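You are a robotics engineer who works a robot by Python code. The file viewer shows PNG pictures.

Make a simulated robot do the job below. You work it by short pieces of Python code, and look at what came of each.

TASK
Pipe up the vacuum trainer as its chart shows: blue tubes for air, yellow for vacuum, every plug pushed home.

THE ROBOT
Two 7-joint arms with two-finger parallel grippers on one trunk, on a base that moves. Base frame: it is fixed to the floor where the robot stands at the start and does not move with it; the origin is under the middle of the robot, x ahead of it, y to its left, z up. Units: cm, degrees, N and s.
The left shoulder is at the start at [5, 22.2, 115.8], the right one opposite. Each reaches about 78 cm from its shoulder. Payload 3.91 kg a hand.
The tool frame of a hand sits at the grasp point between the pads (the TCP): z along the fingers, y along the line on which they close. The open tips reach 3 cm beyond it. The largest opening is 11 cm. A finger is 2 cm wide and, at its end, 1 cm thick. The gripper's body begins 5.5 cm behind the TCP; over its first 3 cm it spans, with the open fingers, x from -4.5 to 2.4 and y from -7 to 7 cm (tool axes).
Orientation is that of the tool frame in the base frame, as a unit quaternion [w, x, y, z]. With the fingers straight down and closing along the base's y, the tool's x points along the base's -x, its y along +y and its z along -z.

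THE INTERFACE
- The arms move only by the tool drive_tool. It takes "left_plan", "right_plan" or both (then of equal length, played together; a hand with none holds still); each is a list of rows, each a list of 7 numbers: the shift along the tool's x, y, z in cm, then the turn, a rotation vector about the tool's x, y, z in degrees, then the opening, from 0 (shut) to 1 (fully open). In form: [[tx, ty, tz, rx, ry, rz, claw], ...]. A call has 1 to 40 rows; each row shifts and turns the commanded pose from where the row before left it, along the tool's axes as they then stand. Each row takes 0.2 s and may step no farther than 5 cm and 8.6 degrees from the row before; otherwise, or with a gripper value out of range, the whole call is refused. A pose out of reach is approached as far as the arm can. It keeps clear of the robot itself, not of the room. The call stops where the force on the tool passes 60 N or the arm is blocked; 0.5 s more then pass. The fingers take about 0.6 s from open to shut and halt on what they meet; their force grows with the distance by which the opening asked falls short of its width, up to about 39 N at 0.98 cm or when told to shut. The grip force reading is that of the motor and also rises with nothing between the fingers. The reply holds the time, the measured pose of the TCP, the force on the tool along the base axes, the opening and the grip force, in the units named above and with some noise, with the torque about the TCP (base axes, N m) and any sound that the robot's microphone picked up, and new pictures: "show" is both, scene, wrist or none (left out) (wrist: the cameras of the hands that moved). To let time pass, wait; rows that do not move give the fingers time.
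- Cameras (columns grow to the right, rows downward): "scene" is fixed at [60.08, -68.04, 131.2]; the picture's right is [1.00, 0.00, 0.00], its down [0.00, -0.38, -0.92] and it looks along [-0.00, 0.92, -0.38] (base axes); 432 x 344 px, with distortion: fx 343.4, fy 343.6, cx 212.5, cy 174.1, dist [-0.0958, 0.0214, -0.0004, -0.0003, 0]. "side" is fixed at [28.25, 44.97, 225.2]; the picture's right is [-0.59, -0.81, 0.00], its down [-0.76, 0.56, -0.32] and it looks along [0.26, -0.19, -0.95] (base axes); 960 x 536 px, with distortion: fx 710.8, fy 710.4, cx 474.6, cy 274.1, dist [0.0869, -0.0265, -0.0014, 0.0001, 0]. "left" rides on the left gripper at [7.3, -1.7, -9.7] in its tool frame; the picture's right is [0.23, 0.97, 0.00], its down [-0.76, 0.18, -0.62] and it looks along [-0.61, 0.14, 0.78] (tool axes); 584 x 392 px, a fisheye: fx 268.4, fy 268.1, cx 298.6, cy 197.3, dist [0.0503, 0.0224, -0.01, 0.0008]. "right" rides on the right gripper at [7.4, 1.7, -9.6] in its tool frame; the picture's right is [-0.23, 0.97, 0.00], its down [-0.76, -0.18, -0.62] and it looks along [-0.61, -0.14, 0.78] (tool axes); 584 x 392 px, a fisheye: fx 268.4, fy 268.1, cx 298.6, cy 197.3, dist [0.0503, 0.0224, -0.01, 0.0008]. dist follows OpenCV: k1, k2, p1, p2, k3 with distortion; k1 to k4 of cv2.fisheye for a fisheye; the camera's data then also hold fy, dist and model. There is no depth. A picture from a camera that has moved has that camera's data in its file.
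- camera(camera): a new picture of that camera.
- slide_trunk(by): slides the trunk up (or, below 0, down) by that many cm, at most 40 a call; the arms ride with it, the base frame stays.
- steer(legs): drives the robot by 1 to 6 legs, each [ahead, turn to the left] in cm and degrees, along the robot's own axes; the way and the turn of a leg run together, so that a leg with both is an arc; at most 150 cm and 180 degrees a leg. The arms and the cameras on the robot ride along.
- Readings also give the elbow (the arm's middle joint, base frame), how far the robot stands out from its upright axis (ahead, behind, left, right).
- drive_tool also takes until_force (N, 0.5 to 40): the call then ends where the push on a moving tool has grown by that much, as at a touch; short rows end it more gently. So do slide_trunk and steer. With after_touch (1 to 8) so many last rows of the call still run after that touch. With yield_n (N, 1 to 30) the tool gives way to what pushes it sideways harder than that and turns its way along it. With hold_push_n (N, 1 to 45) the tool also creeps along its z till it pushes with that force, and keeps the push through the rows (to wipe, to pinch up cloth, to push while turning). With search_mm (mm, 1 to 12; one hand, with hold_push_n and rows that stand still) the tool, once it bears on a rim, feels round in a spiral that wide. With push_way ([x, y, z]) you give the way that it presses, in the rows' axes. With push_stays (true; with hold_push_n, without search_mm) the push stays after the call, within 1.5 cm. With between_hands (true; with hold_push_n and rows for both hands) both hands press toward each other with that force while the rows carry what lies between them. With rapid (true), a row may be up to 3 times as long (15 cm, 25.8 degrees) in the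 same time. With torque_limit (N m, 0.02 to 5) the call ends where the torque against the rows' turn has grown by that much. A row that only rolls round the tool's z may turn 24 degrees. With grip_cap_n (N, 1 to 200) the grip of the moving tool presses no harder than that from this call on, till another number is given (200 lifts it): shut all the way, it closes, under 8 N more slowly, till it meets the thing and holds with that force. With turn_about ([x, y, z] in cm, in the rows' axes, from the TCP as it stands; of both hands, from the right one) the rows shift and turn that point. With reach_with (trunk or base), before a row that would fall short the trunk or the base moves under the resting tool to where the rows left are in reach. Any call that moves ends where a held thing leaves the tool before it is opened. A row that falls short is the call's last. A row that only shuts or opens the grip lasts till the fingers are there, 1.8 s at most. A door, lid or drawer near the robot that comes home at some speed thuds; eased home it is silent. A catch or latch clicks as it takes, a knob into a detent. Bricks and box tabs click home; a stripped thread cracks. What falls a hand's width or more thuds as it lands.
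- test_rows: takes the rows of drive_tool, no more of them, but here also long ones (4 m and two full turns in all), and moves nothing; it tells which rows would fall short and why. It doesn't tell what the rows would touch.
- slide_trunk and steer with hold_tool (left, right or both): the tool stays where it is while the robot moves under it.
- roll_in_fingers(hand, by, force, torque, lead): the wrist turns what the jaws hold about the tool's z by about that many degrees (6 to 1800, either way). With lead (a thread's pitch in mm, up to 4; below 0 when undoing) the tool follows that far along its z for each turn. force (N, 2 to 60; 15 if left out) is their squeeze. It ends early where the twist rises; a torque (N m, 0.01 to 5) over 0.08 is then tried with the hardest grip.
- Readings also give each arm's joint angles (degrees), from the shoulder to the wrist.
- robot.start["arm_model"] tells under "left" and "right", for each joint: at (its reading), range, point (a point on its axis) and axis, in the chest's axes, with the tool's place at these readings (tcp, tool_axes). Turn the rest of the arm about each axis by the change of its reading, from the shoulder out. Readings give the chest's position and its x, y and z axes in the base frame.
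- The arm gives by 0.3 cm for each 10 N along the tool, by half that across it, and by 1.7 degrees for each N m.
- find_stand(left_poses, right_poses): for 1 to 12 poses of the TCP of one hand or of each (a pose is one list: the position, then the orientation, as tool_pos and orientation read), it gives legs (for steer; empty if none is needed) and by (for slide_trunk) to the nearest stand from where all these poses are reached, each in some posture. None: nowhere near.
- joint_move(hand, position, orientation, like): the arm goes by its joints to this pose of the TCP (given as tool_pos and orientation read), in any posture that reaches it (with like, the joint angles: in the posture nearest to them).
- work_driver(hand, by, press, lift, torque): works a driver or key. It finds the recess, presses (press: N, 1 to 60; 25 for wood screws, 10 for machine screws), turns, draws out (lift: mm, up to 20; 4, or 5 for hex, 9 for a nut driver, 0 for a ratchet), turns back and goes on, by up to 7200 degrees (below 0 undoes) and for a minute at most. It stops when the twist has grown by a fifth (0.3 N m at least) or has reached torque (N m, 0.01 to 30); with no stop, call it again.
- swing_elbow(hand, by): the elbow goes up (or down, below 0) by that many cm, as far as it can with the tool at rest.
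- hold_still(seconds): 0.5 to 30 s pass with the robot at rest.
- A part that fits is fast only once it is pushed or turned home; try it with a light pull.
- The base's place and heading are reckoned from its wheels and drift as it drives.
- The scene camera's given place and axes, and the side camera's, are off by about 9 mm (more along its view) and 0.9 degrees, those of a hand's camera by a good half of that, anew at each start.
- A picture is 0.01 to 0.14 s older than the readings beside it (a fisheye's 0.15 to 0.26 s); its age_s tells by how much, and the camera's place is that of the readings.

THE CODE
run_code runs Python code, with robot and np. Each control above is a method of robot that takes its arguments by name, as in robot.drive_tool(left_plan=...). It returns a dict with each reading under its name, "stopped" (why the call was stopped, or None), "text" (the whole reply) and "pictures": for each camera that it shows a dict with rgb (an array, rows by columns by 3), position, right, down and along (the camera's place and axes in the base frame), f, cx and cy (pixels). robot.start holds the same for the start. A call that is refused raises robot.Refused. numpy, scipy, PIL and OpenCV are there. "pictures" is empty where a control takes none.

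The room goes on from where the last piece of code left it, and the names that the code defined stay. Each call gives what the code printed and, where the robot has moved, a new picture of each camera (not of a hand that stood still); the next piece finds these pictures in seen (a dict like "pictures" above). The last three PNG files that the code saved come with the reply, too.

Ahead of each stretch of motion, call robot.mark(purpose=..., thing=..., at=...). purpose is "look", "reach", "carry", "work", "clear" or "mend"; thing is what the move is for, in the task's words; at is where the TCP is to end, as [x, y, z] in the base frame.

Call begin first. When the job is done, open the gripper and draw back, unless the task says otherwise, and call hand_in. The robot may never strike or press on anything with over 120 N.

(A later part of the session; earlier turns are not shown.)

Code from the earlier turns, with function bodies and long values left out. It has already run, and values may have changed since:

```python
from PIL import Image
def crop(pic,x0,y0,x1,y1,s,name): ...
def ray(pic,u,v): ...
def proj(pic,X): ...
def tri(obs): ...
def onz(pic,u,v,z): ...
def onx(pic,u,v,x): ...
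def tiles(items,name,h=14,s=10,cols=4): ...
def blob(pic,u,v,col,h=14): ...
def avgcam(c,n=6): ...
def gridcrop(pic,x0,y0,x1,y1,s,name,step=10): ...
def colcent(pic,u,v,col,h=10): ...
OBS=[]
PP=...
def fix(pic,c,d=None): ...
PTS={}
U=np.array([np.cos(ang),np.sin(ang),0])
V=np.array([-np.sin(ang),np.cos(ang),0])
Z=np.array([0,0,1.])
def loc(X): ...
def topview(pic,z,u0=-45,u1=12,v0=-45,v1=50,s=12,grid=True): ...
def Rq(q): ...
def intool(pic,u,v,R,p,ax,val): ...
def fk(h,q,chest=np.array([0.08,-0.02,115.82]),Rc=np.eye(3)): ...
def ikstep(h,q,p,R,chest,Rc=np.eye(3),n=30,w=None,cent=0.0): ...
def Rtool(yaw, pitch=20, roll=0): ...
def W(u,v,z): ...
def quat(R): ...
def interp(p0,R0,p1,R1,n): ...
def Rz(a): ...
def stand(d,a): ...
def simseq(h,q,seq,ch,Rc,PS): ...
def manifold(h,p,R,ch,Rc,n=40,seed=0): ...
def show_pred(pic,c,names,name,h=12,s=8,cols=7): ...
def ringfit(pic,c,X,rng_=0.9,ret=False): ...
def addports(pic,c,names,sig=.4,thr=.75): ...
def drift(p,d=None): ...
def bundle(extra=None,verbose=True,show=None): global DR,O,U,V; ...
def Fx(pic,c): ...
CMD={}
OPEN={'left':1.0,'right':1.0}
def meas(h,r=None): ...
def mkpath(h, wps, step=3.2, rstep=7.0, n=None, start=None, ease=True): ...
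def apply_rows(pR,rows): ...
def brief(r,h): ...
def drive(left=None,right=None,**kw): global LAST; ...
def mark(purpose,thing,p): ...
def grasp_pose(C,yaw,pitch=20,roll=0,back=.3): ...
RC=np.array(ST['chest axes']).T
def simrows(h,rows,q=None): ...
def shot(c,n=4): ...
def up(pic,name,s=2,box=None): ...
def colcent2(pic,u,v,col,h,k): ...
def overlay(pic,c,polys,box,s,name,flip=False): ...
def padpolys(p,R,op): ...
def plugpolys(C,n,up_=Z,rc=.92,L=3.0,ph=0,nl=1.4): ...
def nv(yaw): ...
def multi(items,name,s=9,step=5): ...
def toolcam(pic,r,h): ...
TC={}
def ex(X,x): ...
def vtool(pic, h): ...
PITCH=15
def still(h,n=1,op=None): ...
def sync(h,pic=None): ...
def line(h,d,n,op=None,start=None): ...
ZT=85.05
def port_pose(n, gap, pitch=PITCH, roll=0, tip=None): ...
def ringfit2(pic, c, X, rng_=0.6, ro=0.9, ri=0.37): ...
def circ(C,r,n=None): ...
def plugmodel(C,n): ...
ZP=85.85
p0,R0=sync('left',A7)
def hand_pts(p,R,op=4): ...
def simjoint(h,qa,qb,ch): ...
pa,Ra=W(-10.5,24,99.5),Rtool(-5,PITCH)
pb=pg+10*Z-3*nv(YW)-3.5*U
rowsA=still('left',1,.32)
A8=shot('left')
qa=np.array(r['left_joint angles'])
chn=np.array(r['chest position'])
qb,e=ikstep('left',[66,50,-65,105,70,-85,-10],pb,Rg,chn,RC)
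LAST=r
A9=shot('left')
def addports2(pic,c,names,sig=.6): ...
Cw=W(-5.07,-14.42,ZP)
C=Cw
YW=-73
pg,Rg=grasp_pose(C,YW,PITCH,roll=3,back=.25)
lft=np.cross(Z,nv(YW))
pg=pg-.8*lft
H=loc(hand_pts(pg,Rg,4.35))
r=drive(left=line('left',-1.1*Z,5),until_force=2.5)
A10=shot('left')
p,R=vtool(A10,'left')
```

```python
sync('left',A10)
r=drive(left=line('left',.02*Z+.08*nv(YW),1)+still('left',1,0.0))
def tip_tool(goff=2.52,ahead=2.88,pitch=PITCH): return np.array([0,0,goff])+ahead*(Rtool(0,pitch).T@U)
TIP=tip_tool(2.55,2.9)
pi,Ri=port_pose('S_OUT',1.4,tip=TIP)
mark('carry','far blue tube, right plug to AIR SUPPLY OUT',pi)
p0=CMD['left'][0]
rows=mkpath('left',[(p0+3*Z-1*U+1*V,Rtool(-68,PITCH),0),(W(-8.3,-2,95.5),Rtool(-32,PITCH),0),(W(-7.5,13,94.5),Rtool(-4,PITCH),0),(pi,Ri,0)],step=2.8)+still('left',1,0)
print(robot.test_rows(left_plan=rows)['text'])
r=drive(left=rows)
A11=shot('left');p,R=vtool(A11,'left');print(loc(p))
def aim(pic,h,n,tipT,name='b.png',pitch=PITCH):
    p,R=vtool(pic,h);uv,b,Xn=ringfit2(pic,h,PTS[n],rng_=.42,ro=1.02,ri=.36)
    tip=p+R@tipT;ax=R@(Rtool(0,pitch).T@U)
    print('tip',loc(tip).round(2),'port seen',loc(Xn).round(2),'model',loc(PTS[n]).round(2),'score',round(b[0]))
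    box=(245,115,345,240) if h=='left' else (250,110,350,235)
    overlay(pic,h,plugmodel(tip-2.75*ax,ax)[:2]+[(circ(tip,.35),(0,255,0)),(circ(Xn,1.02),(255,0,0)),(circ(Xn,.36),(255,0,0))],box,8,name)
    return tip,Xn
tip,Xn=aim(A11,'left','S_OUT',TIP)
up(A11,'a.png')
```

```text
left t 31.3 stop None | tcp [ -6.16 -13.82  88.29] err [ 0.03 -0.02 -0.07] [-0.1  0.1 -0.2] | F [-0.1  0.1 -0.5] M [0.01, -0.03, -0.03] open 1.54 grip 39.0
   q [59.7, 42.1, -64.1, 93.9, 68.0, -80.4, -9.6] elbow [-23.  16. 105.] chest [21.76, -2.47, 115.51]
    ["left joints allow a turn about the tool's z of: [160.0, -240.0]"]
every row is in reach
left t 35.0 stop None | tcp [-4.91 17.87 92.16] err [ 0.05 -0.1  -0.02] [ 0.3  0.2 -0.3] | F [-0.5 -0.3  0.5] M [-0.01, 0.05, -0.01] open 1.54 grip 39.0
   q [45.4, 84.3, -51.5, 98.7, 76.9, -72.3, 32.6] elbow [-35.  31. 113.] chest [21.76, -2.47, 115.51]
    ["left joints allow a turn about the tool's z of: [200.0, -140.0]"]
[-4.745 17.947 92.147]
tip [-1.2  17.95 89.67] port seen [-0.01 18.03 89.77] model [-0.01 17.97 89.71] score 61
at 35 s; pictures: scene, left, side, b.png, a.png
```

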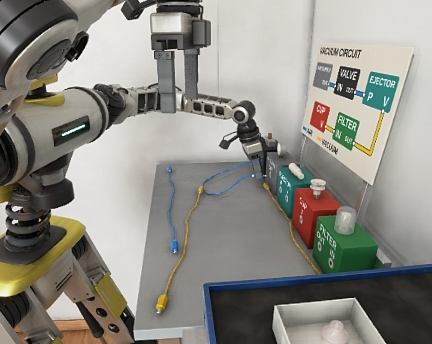

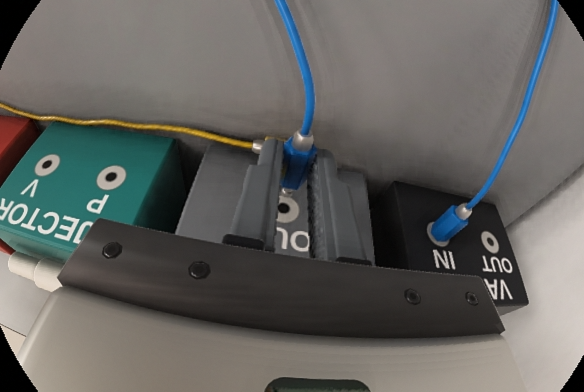

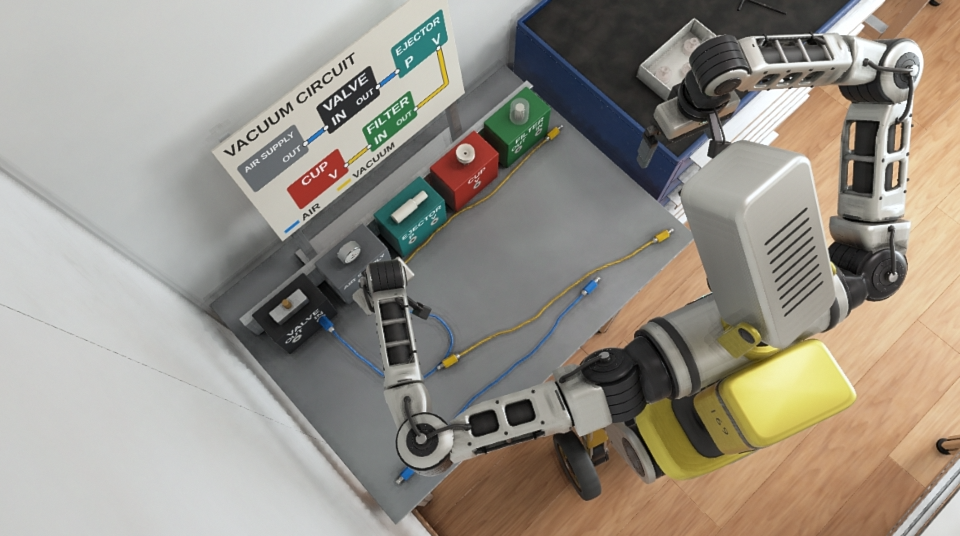

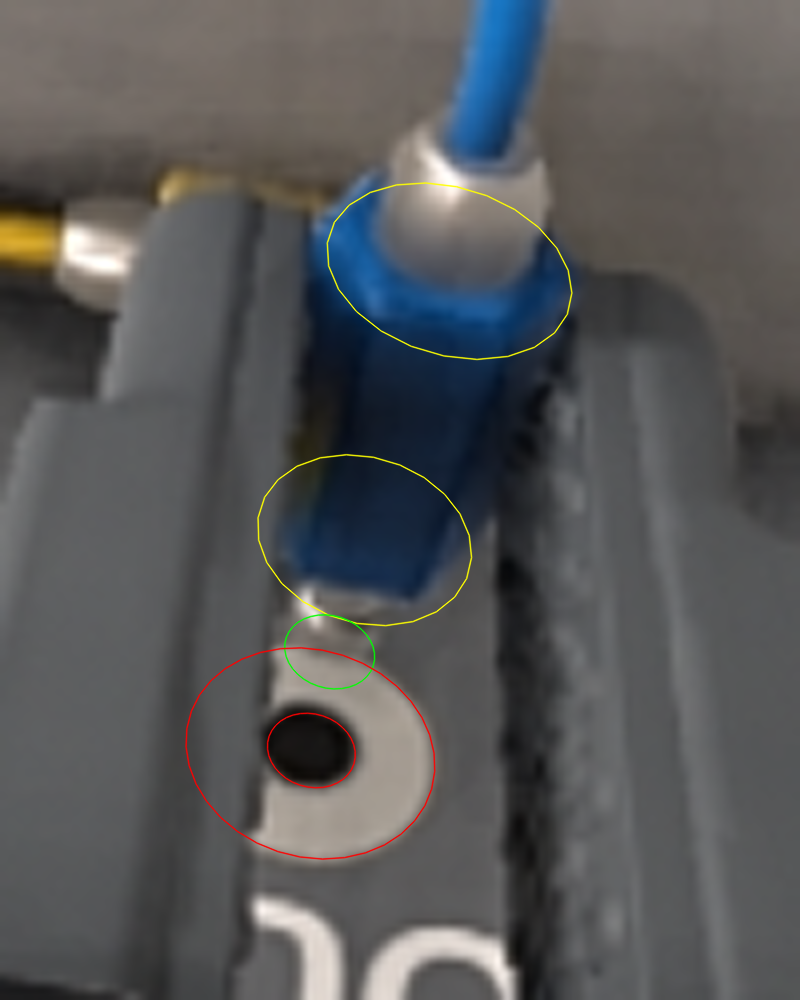

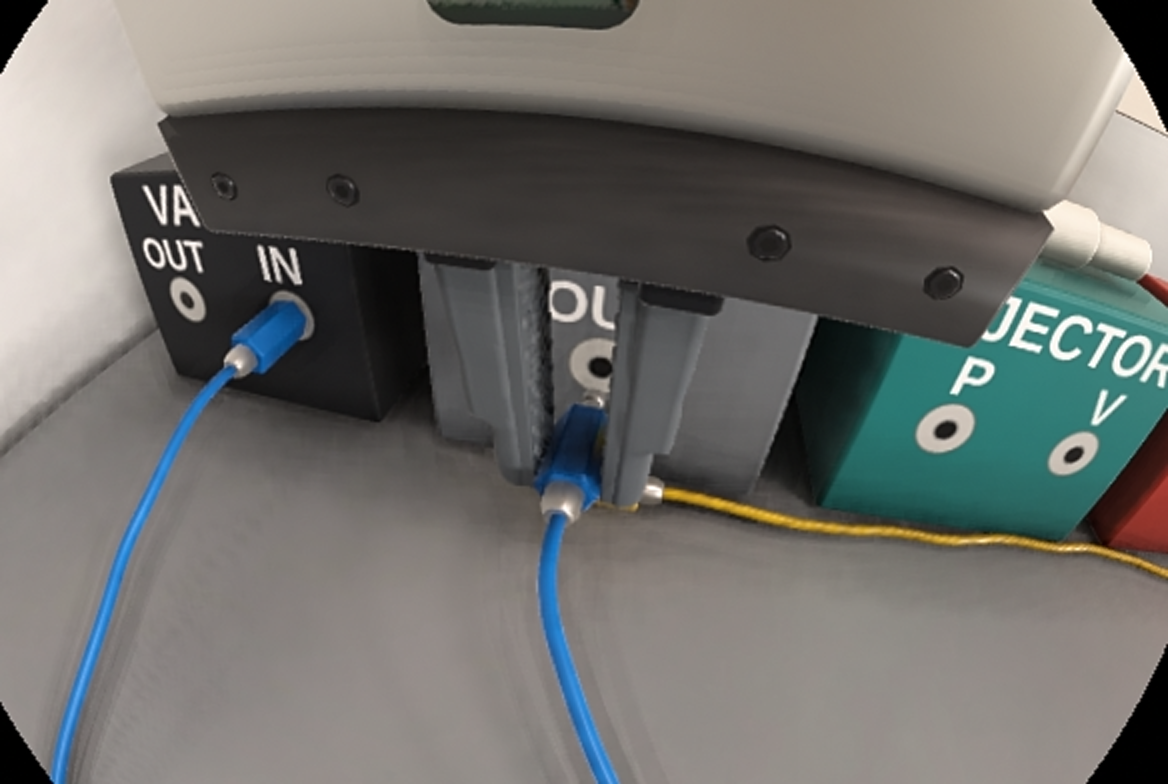

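```python
def push_home(h,pic,tip,Xn,tipT,thing,extra=.6,lim=16):
    p,R=sync(h,pic);d=Xn-tip;gap=d@U;lat=d-gap*U
    assert np.linalg.norm(lat)<.6 and gap>.5
    mark('work',thing,p+d+1.38*U)
    rest=.5+1.38+extra
    r=drive(**{h:line(h,lat+(gap-.5)*U,2)+line(h,rest*U,int(round(rest/.25)))},until_force=lim)
    pic=shot(h);p,R=vtool(pic,h);print('tip',loc(p+R@tipT).round(2))
    up(pic,'b.png',s=6,box=(225,110,375,240))
    return r,pic
TIP=tip_tool(2.6,2.8);p,R=vtool(A11,'left');tip=p+R@TIP
r,A12=push_home('left',A11,tip,Xn,TIP,'push the blue plug into AIR SUPPLY OUT')
```

```text
left t 38.4 stop stopped in row 12 (left hand): the force on the tool changed by as much as was asked; the commanded pose now lies on the row's line, as far along as the tool got | tcp [-2.07 18.07 92.51] err [-0.58  0.05  0.21] [-0.1  0.5 -0.2] | F [-3.9  0.5  1.9] M [0.05, 0.01, 0.04] open 1.54 grip 38.8
   q [48.3, 78.3, -50.0, 91.0, 75.2, -76.8, 28.5] elbow [-33.  30. 111.] chest [21.72, -2.47, 115.51]
    ["left joints allow a turn about the tool's z of: [200.0, -140.0]", 'heard: snap', "stopped in row 12 (left hand): the force on the tool changed by as much as was asked; the commanded pose now lies on the row's line, as far along as the tool got"]
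tip [ 1.32 18.04 89.82]
at 38 s; pictures: scene, left, side, b.png
```

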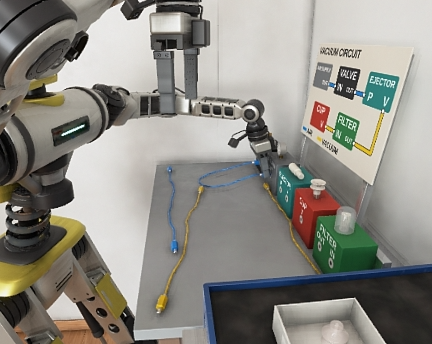

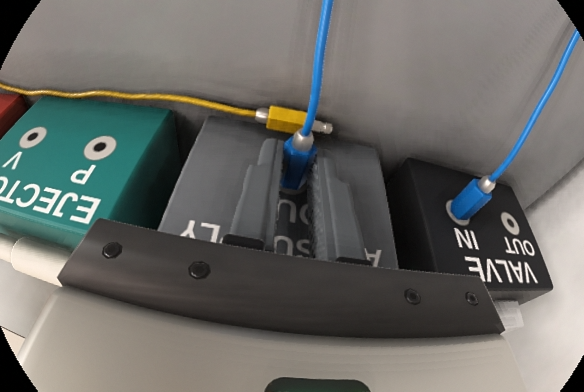

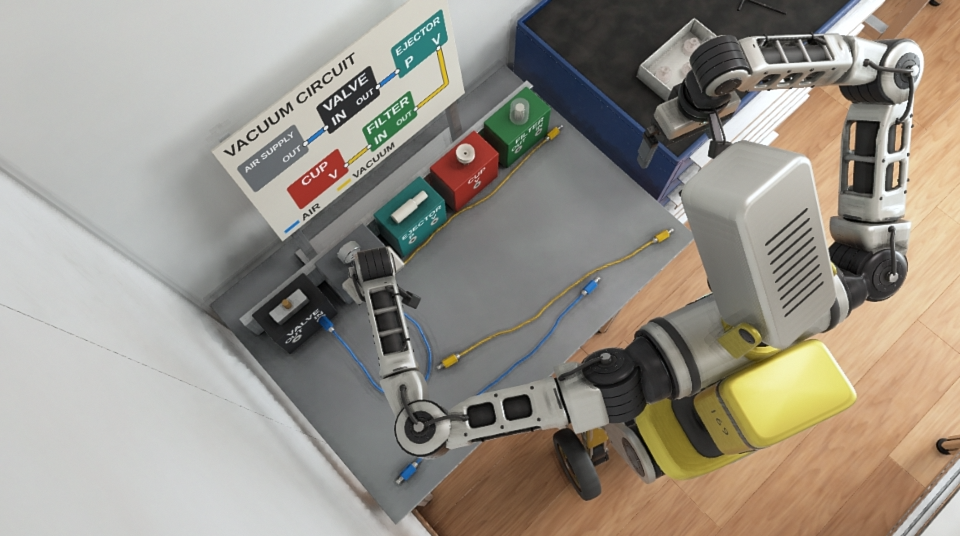

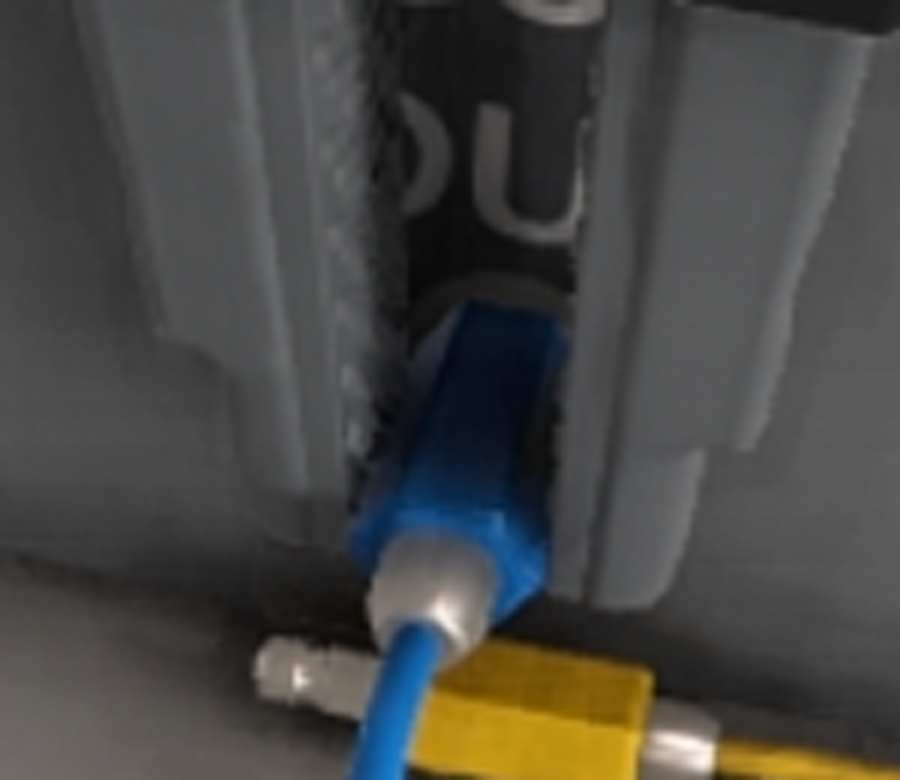

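```python
def pull(h,tipT,thing,target=4.5):
    f=np.array(LAST[h+'_contact_force'])@U
    d=np.clip((target-f)*.048,.2,1.1)
    mark('work',thing,meas(h)[0]-.1*U)
    r=drive(**{h:line(h,-d*U,2)+still(h,2)})
    pic=shot(h);p,R=vtool(pic,h);print('tip',loc(p+R@tipT).round(2),'pull',(np.array(r[h+'_mean force'])@U).round(1))
    return r,pic
r,A13=pull('left',TIP,'light pull on the blue plug in AIR SUPPLY OUT')
p0,R0=sync('left',A13)
Rs=Rtool(-90,0);OPS=8.6
ps=W(-1.72-OPS/2,-14.0,ZT+3.0)
pre=ps+6.5*Z-1.2*U
rowsA=still('left',1,.32);OPEN['left']=.32
rowsB=mkpath('left',[(p0+3.5*Z-2.2*U,R0,.32),(W(-10,7,98),Rtool(-35,9),.5),(W(-9.5,-8,97.5),Rtool(-78,2),OPS/11),(pre,Rs,OPS/11)],step=3.6)+still('left',1,OPS/11)
OPEN['left']=0
print(robot.test_rows(left_plan=rowsA+rowsB+line('left',ps-pre,3,op=.8,start=(pre,Rs))+line('left',-19*U-6*V,6,op=0,start=(pre,Rs)))['text'])
pR=CMD['left']
for x in rowsB:
    pR=apply_rows(pR,[x]);H=loc(hand_pts(*pR,x[6]*11));print(H[:,0].max().round(1),end=' ')
```

```text
left t 39.2 stop None | tcp [-2.16 17.99 92.27] err [ 0.31 -0.08 -0.24] [ 0.  -1.4  0.2] | F [ 3.9  1.1 -1.5] M [0.06, -0.03, 0.01] open 1.54 grip 38.8
   q [47.5, 79.4, -50.0, 92.5, 74.9, -74.9, 29.6] elbow [-34.  30. 112.] chest [21.81, -2.45, 115.51]
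    ['left_mean force: [3.87, 1.42, -1.0]', 'right_mean force: [0.49, -0.26, 0.11]', "left joints allow a turn about the tool's z of: [200.0, -140.0]"]
tip [ 1.21 17.94 89.77] pull 4.0
every row is in reach
-0.2 -1.6 -2.6 -3.6 -4.5 -5.3 -5.6 -5.3 -5.0 -4.7 -4.4 -4.0 -3.7 -3.2 -2.2 -1.7 -1.7
at 39 s; pictures: scene, side
```

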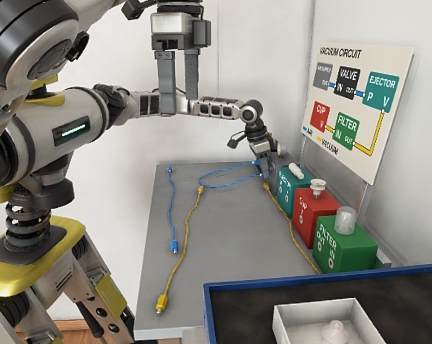

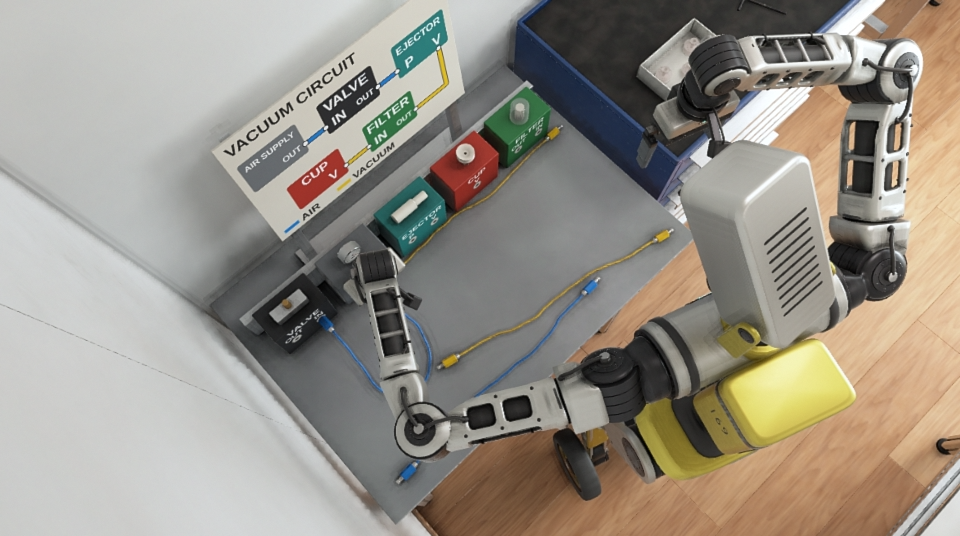

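```python
mark('clear','blue plug in AIR SUPPLY OUT',p0+3.5*Z-2.2*U)
r=drive(left=rowsA)
mark('reach','far yellow tube, its bulge before the CUP block',ps)
r=drive(left=rowsB)
A14=shot('left');up(A14,'a.png')
Image.fromarray(topview(Fx(A14,'left'),ZT+.24,-7,2,-24,-6,s=60)).save('b.png')
p,R=vtool(A14,'left');print(loc(p),R.T@U,R.T@Z)
for n in('C_V','E_V','F_OUT'): print(n,ringfit2(A14,'left',PTS[n],rng_=.42,ro=1.02,ri=.36)[:2])
```

```text
left t 40.2 stop None | tcp [-2.26 18.   92.39] err [0.02 0.07 0.13] [-0.1 -0.2 -0.1] | F [ 0.8 -0.9  0.7] M [0.01, 0.02, 0.04] open 3.54 grip 0.1
   q [47.4, 79.5, -50.0, 92.6, 75.0, -74.8, 29.6] elbow [-34.  30. 112.] chest [21.76, -2.47, 115.51]
    ['left_mean force: [0.51, 0.09, -0.22]', 'right_mean force: [-0.18, -0.21, 0.08]', "left joints allow a turn about the tool's z of: [200.0, -140.0]"]
left t 44.1 stop None | tcp [ -7.53 -13.74  94.8 ] err [-0.31  0.26  0.25] [-0.5  0.5 -0.2] | F [0.7 0.4 0. ] M [0.02, -0.02, 0.0] open 8.66 grip 0.1
   q [71.1, 35.0, -65.6, 89.0, 74.6, -102.5, -23.1] elbow [-20.  11. 108.] chest [21.76, -2.47, 115.51]
    ["left joints allow a turn about the tool's z of: [150.0, -200.0]"]
[ -7.524 -13.809  94.851] [ 0.003  1.    -0.007] [-0.004 -0.007 -1.   ]
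C_V (array([418.964, 145.368]), (np.float32(79.25495), np.float64(0.045), np.float64(0.13500000000000006)))
E_V (array([504.356, -50.314]), (np.float32(0.0), np.float64(0.48), np.float64(0.48)))
F_OUT (array([354.725, 261.772]), (np.float32(29.003796), np.float64(0.15000000000000005), np.float64(0.12000000000000005)))
at 44 s; pictures: scene, left, side, a.png, b.png
```

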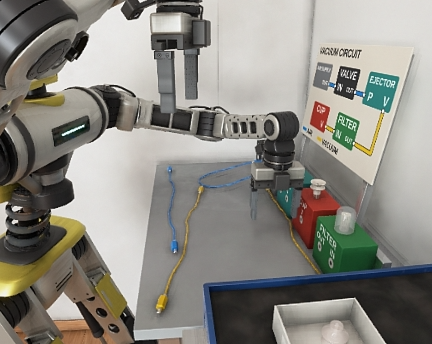

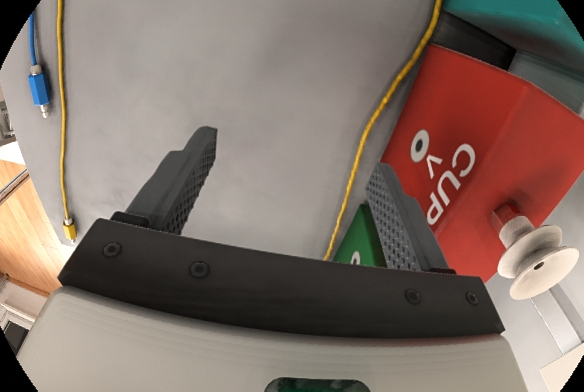

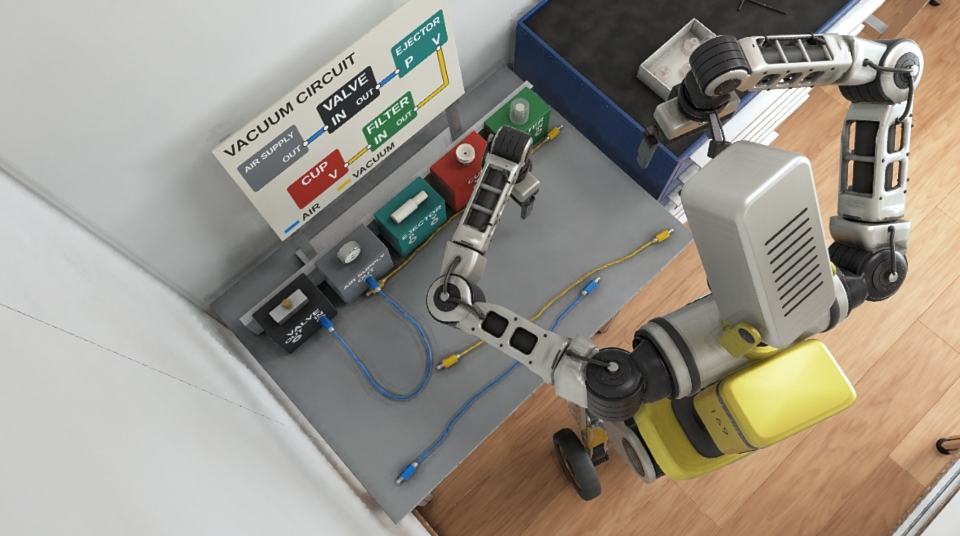

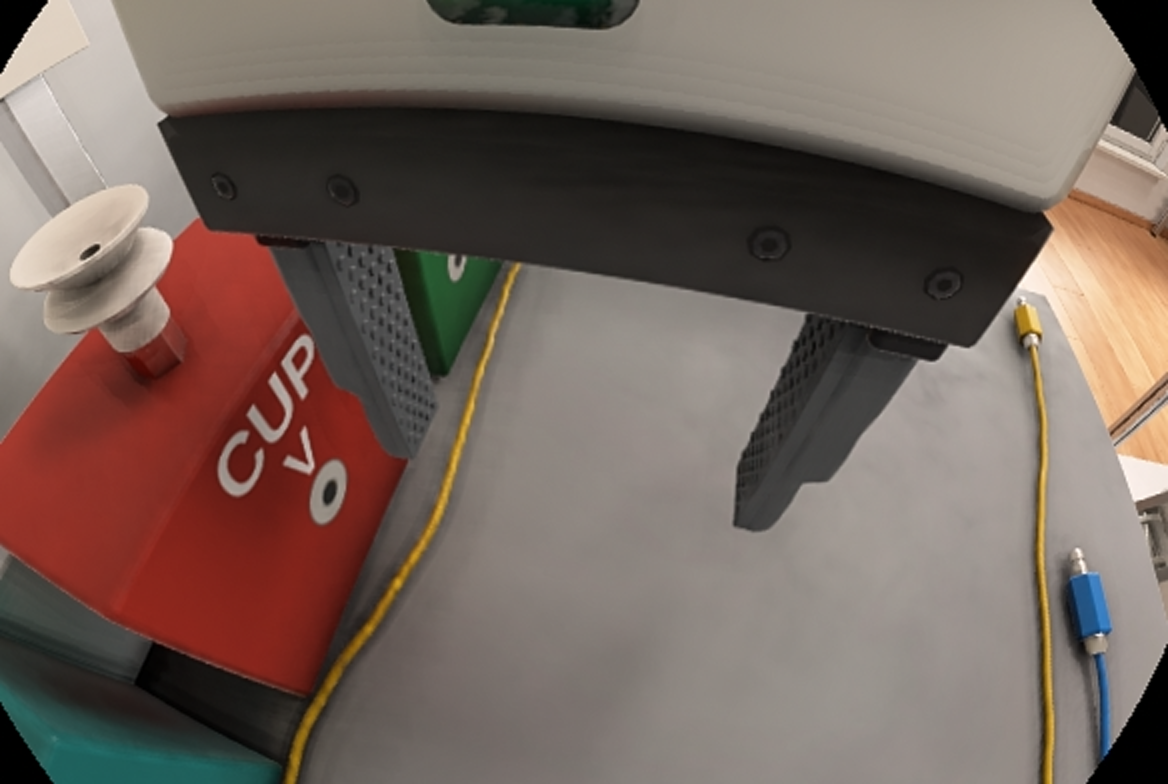

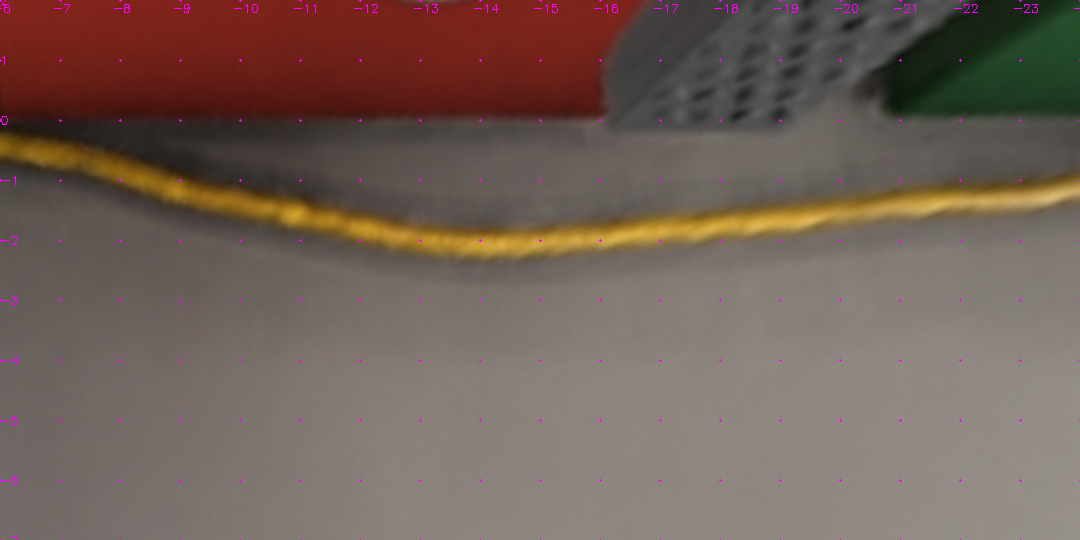

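```python
for uv in [(167.5,152.5),(124,213),(111,213),(456,270),(440,266)]:
    o,d=ray(fix(TC['left'],'left'),*uv);print(uv,(o+d*(1.0-o[0])/d[0]).round(2),(o+d*(1.3-o[0])/d[0]).round(2))
sync('left',A14)
ps=W(-1.6-8.66/2,-14.2,ZT+3.0)
r=drive(left=mkpath('left',[(ps+1.2*Z-.6*U,Rs,OPS/11)],step=1.8))
A15=shot('left');p,R=sync('left',A15);print(loc(p),R.T@U,R.T@Z)
d=ps-p
r=drive(left=line('left',d-(d[2]+.35)*Z,3)+line('left',(d[2]+.35-.3)*Z,5),until_force=2.5)
A15=shot('left');p,R=vtool(A15,'left');print(loc(p),'lowest',hand_pts(p,R,8.66)[:4,2])
up(A15,'a.png');up(A15,'b.png',s=8,box=(330,110,450,220))
```

```text
(167.5, 152.5) [ 1.   -5.82 -0.13] [ 1.3  -5.62 -0.58]
(124, 213) [ 1.   -5.79 -4.02] [ 1.3  -5.59 -4.29]
(111, 213) [ 1.   -6.22 -4.15] [ 1.3  -5.99 -4.41]
(456, 270) [ 1.    6.13 -4.22] [ 1.3   5.77 -4.48]
(440, 266) [ 1.    5.37 -4.1 ] [ 1.3   5.04 -4.36]
left t 45.6 stop None | tcp [ -6.71 -14.15  89.19] err [-0.18  0.05 -0.06] [ 0.2  0.2 -0.2] | F [ 0.2 -0.4 -0.4] M [0.03, -0.02, -0.02] open 8.66 grip 0.1
   q [66.5, 33.2, -68.2, 84.3, 69.7, -96.1, -25.9] elbow [-21.  11. 106.] chest [21.76, -2.47, 115.51]
    ["left joints allow a turn about the tool's z of: [150.0, -210.0]"]
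[ -6.68  -14.184  89.298] [0.002 1.    0.   ] [ 0.005  0.    -1.   ]
left t 47.5 stop stopped in row 7 (left hand): the force on the tool changed by as much as was asked; the commanded pose now lies on the row's line, as far along as the tool got | tcp [ -5.86 -14.17  88.31] err [0.07 0.03 0.56] [-0.1 -0.  -0.1] | F [-0.8  0.4 -0.2] M [0.0, -0.11, 0.02] open 8.61 grip 0.1
   q [66.2, 32.3, -68.5, 81.5, 68.9, -94.9, -27.6] elbow [-21.  11. 106.] chest [21.75, -2.47, 115.5]
    ["left joints allow a turn about the tool's z of: [140.0, -210.0]", "stopped in row 7 (left hand): the force on the tool changed by as much as was asked; the commanded pose now lies on the row's line, as far along as the tool got"]
[ -5.811 -14.127  88.388] lowest [85.376 85.39  85.386 85.4  ]
at 47 s; pictures: scene, left, side, a.png, b.png
```

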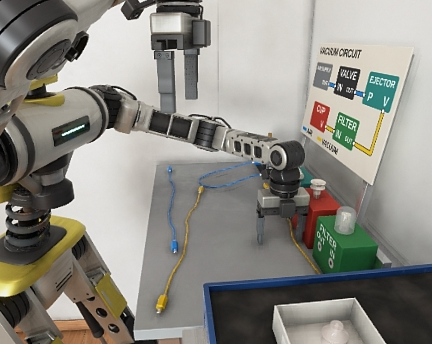

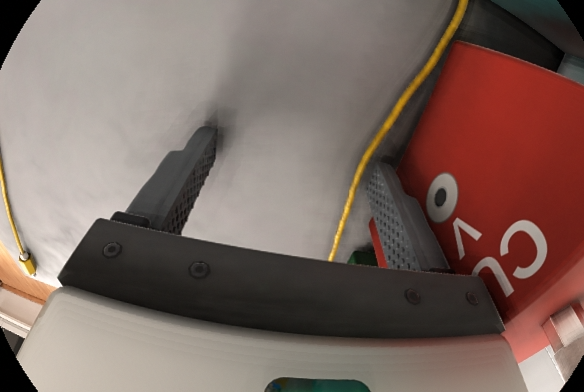

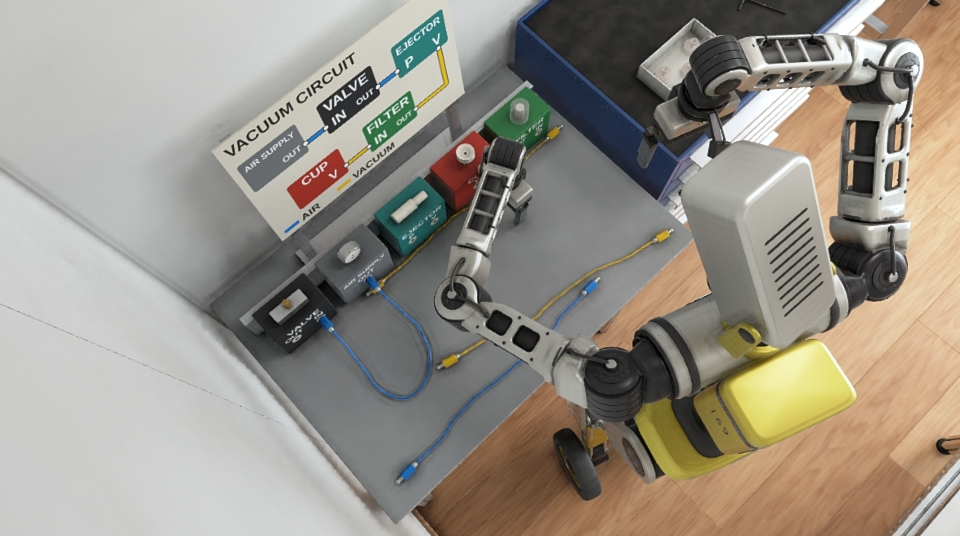

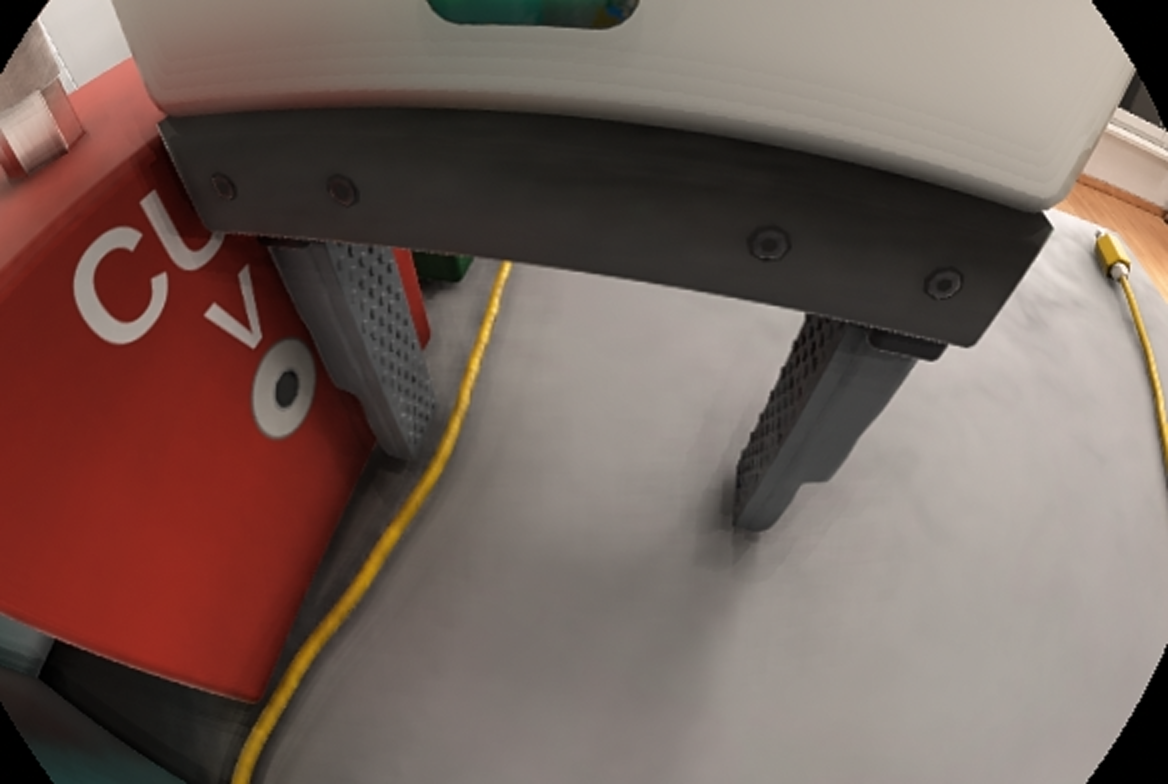

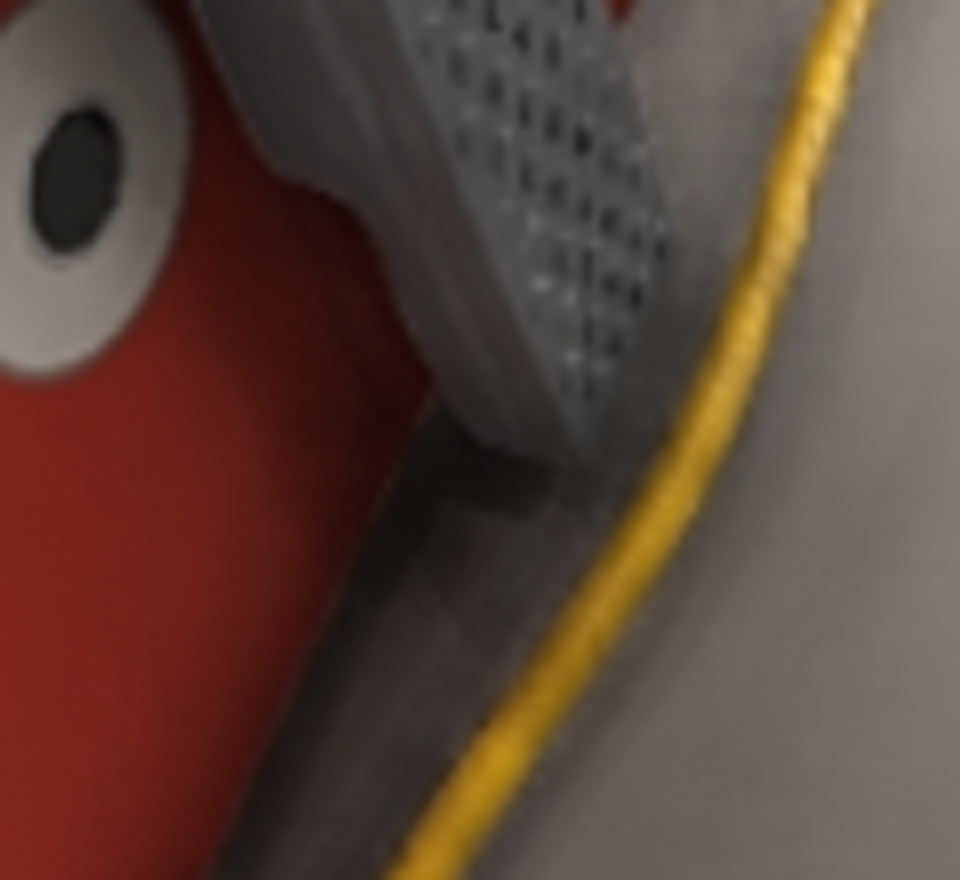

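```python
sync('left',A15)
r=drive(left=line('left',-.27*U,1)+line('left',-.6*Z,4),until_force=2.5)
A16=shot('left');p,R=vtool(A16,'left');print(loc(p),'lowest',hand_pts(p,R,8.66)[:4,2])
up(A16,'b.png',s=8,box=(330,110,450,220))
```

```text
left t 49.2 stop stopped in row 5 (left hand): the force on the tool changed by as much as was asked; the commanded pose now lies on the row's line, as far along as the tool got | tcp [ -6.22 -14.4   87.95] err [-0.14 -0.27  0.16] [-0.3  0.  -0.2] | F [ 0.2 -0.  -0.3] M [0.01, -0.04, 0.02] open 8.67 grip 0.1
   q [65.7, 32.4, -68.6, 81.9, 68.7, -94.6, -27.2] elbow [-21.  10. 106.] chest [21.75, -2.47, 115.5]
    ["left joints allow a turn about the tool's z of: [140.0, -210.0]", "stopped in row 5 (left hand): the force on the tool changed by as much as was asked; the commanded pose now lies on the row's line, as far along as the tool got"]
[ -6.022 -14.377  88.104] lowest [85.087 85.115 85.093 85.121]
at 49 s; pictures: scene, left, side, b.png
```

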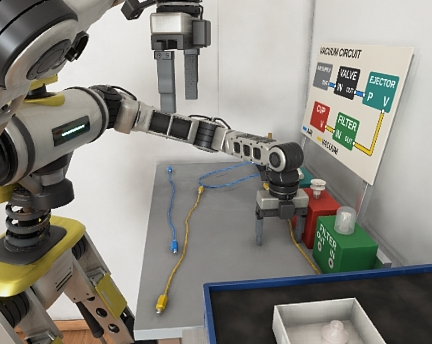

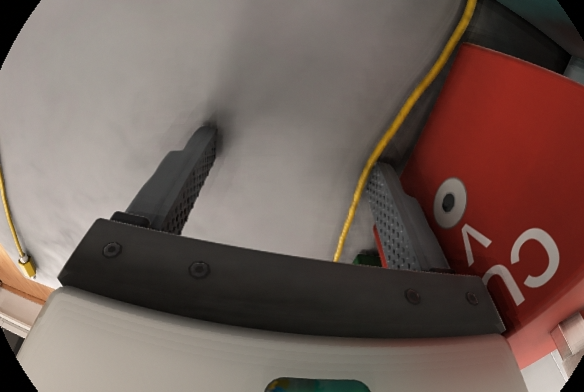

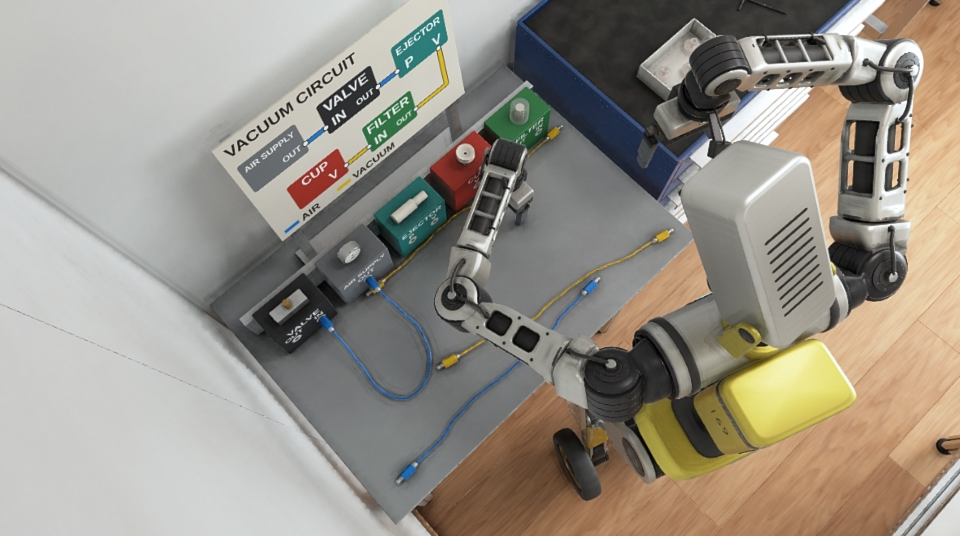

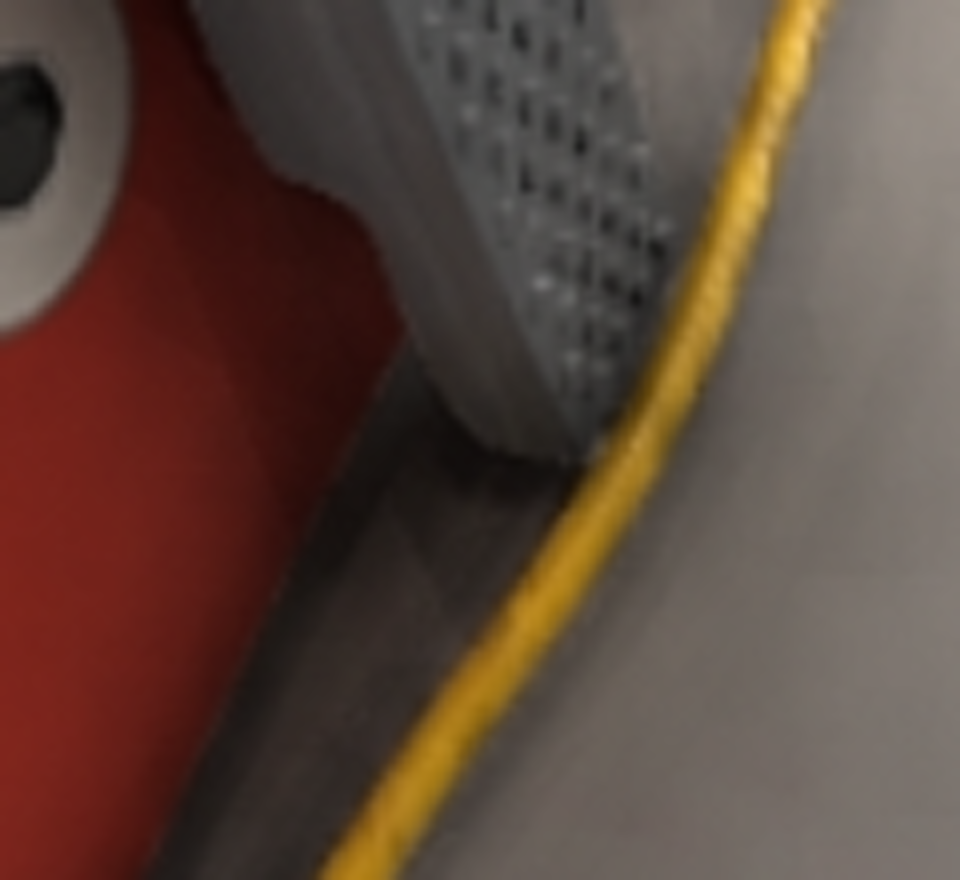

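```python
sync('left',A16)
mark('reach','far yellow tube, pinch it',CMD['left'][0])
r=drive(left=[[0,0,0,0,0,0,o] for o in (.62,.45,.28,.12,0.0)],grip_cap_n=15)
A17=shot('left');up(A17,'a.png')
```

```text
left t 53.8 stop None | tcp [ -6.21 -14.4   87.96] err [-0.19 -0.03 -0.14] [-0.2  0.1 -0.3] | F [ 0.2 -0.2 -0.2] M [0.0, 0.0, -0.03] open 0.19 grip 33.8
   q [65.7, 32.4, -68.5, 81.9, 68.6, -94.6, -27.2] elbow [-21.  10. 106.] chest [21.76, -2.47, 115.51]
    ['left_mean force: [0.0, 0.04, 0.08]', 'right_mean force: [-0.06, -0.08, 0.1]', "left joints allow a turn about the tool's z of: [140.0, -210.0]"]
at 54 s; pictures: scene, left, side, a.png
```

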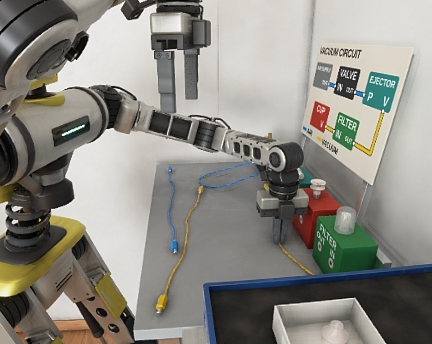

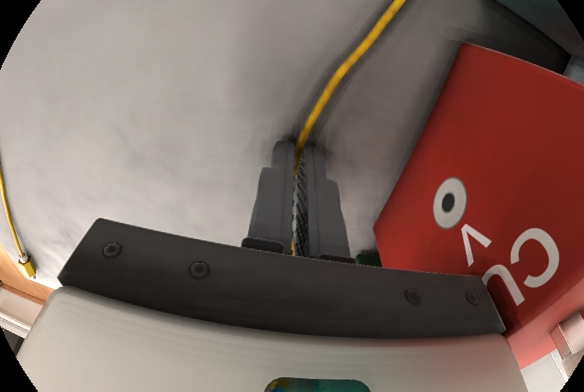

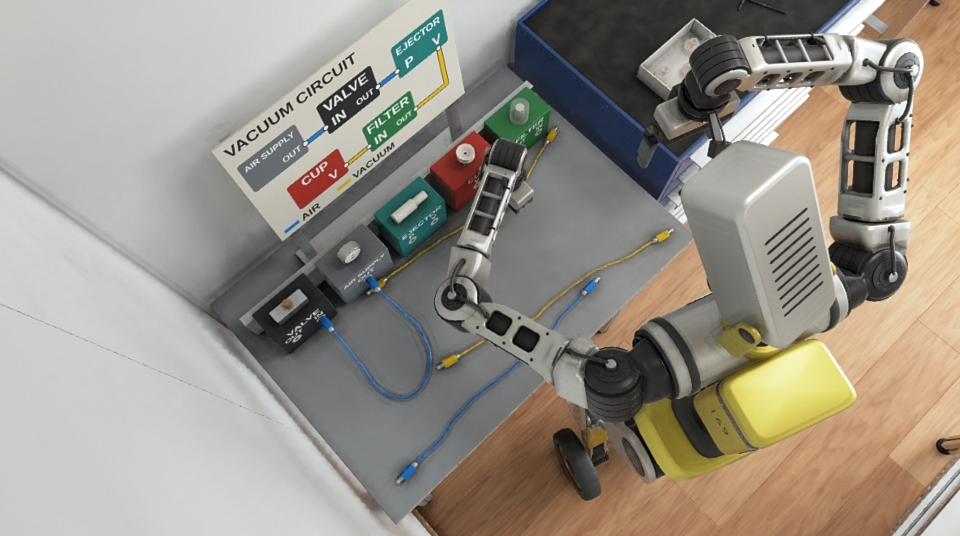

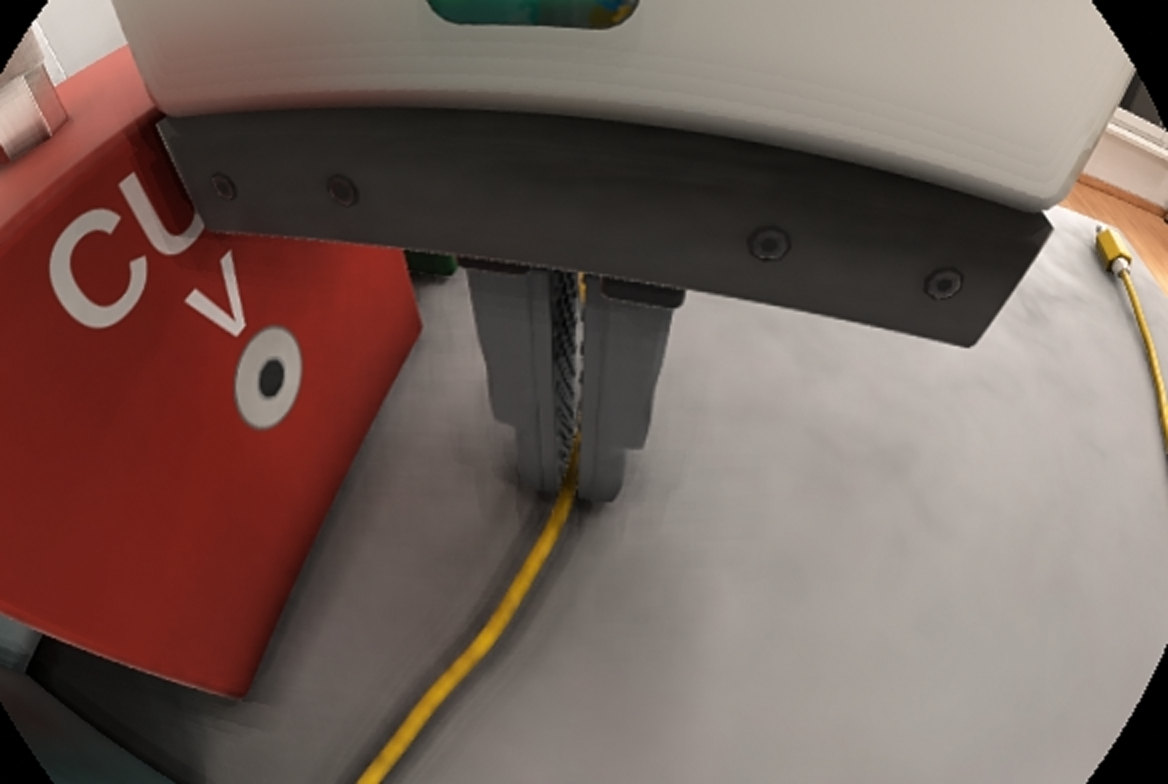

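```python
p0,R0=sync('left',A17)
pe=W(-24.5,-19.5,ZT+3.3)
mark('carry','far yellow tube, out from the blocks',pe)
rows=mkpath('left',[(W(-8,-14.4,ZT+3.6),Rs,0),(W(-15,-14.8,ZT+3.7),Rs,0),(pe,Rs,0)],step=2.0)
print(robot.test_rows(left_plan=rows)['text'])
r=drive(left=rows+still('left',1,0))
A18=shot('left');up(A18,'a.png')
SD=avgcam('side');Image.fromarray(topview(Fx(SD,'side'),ZP,s=14)).save('b.png')
RR=shot('right');Image.fromarray(topview(Fx(RR,'right'),ZP,-25,3,-42,-12,s=35)).save('c.png')
```

```text
every row is in reach
left t 56.7 stop None | tcp [-24.54 -19.48  88.3 ] err [-0.04  0.02 -0.05] [-0.2  0.2 -0.4] | F [-0.8 -0.4  0.2] M [0.0, -0.03, -0.02] open 0.33 grip 15.4
   q [59.2, 28.7, -73.4, 116.0, 66.0, -101.7, 8.7] elbow [-22.   9. 102.] chest [21.76, -2.46, 115.48]
    ["left joints allow a turn about the tool's z of: [180.0, -170.0]"]
at 57 s; pictures: scene, left, side, a.png, b.png, c.png
```

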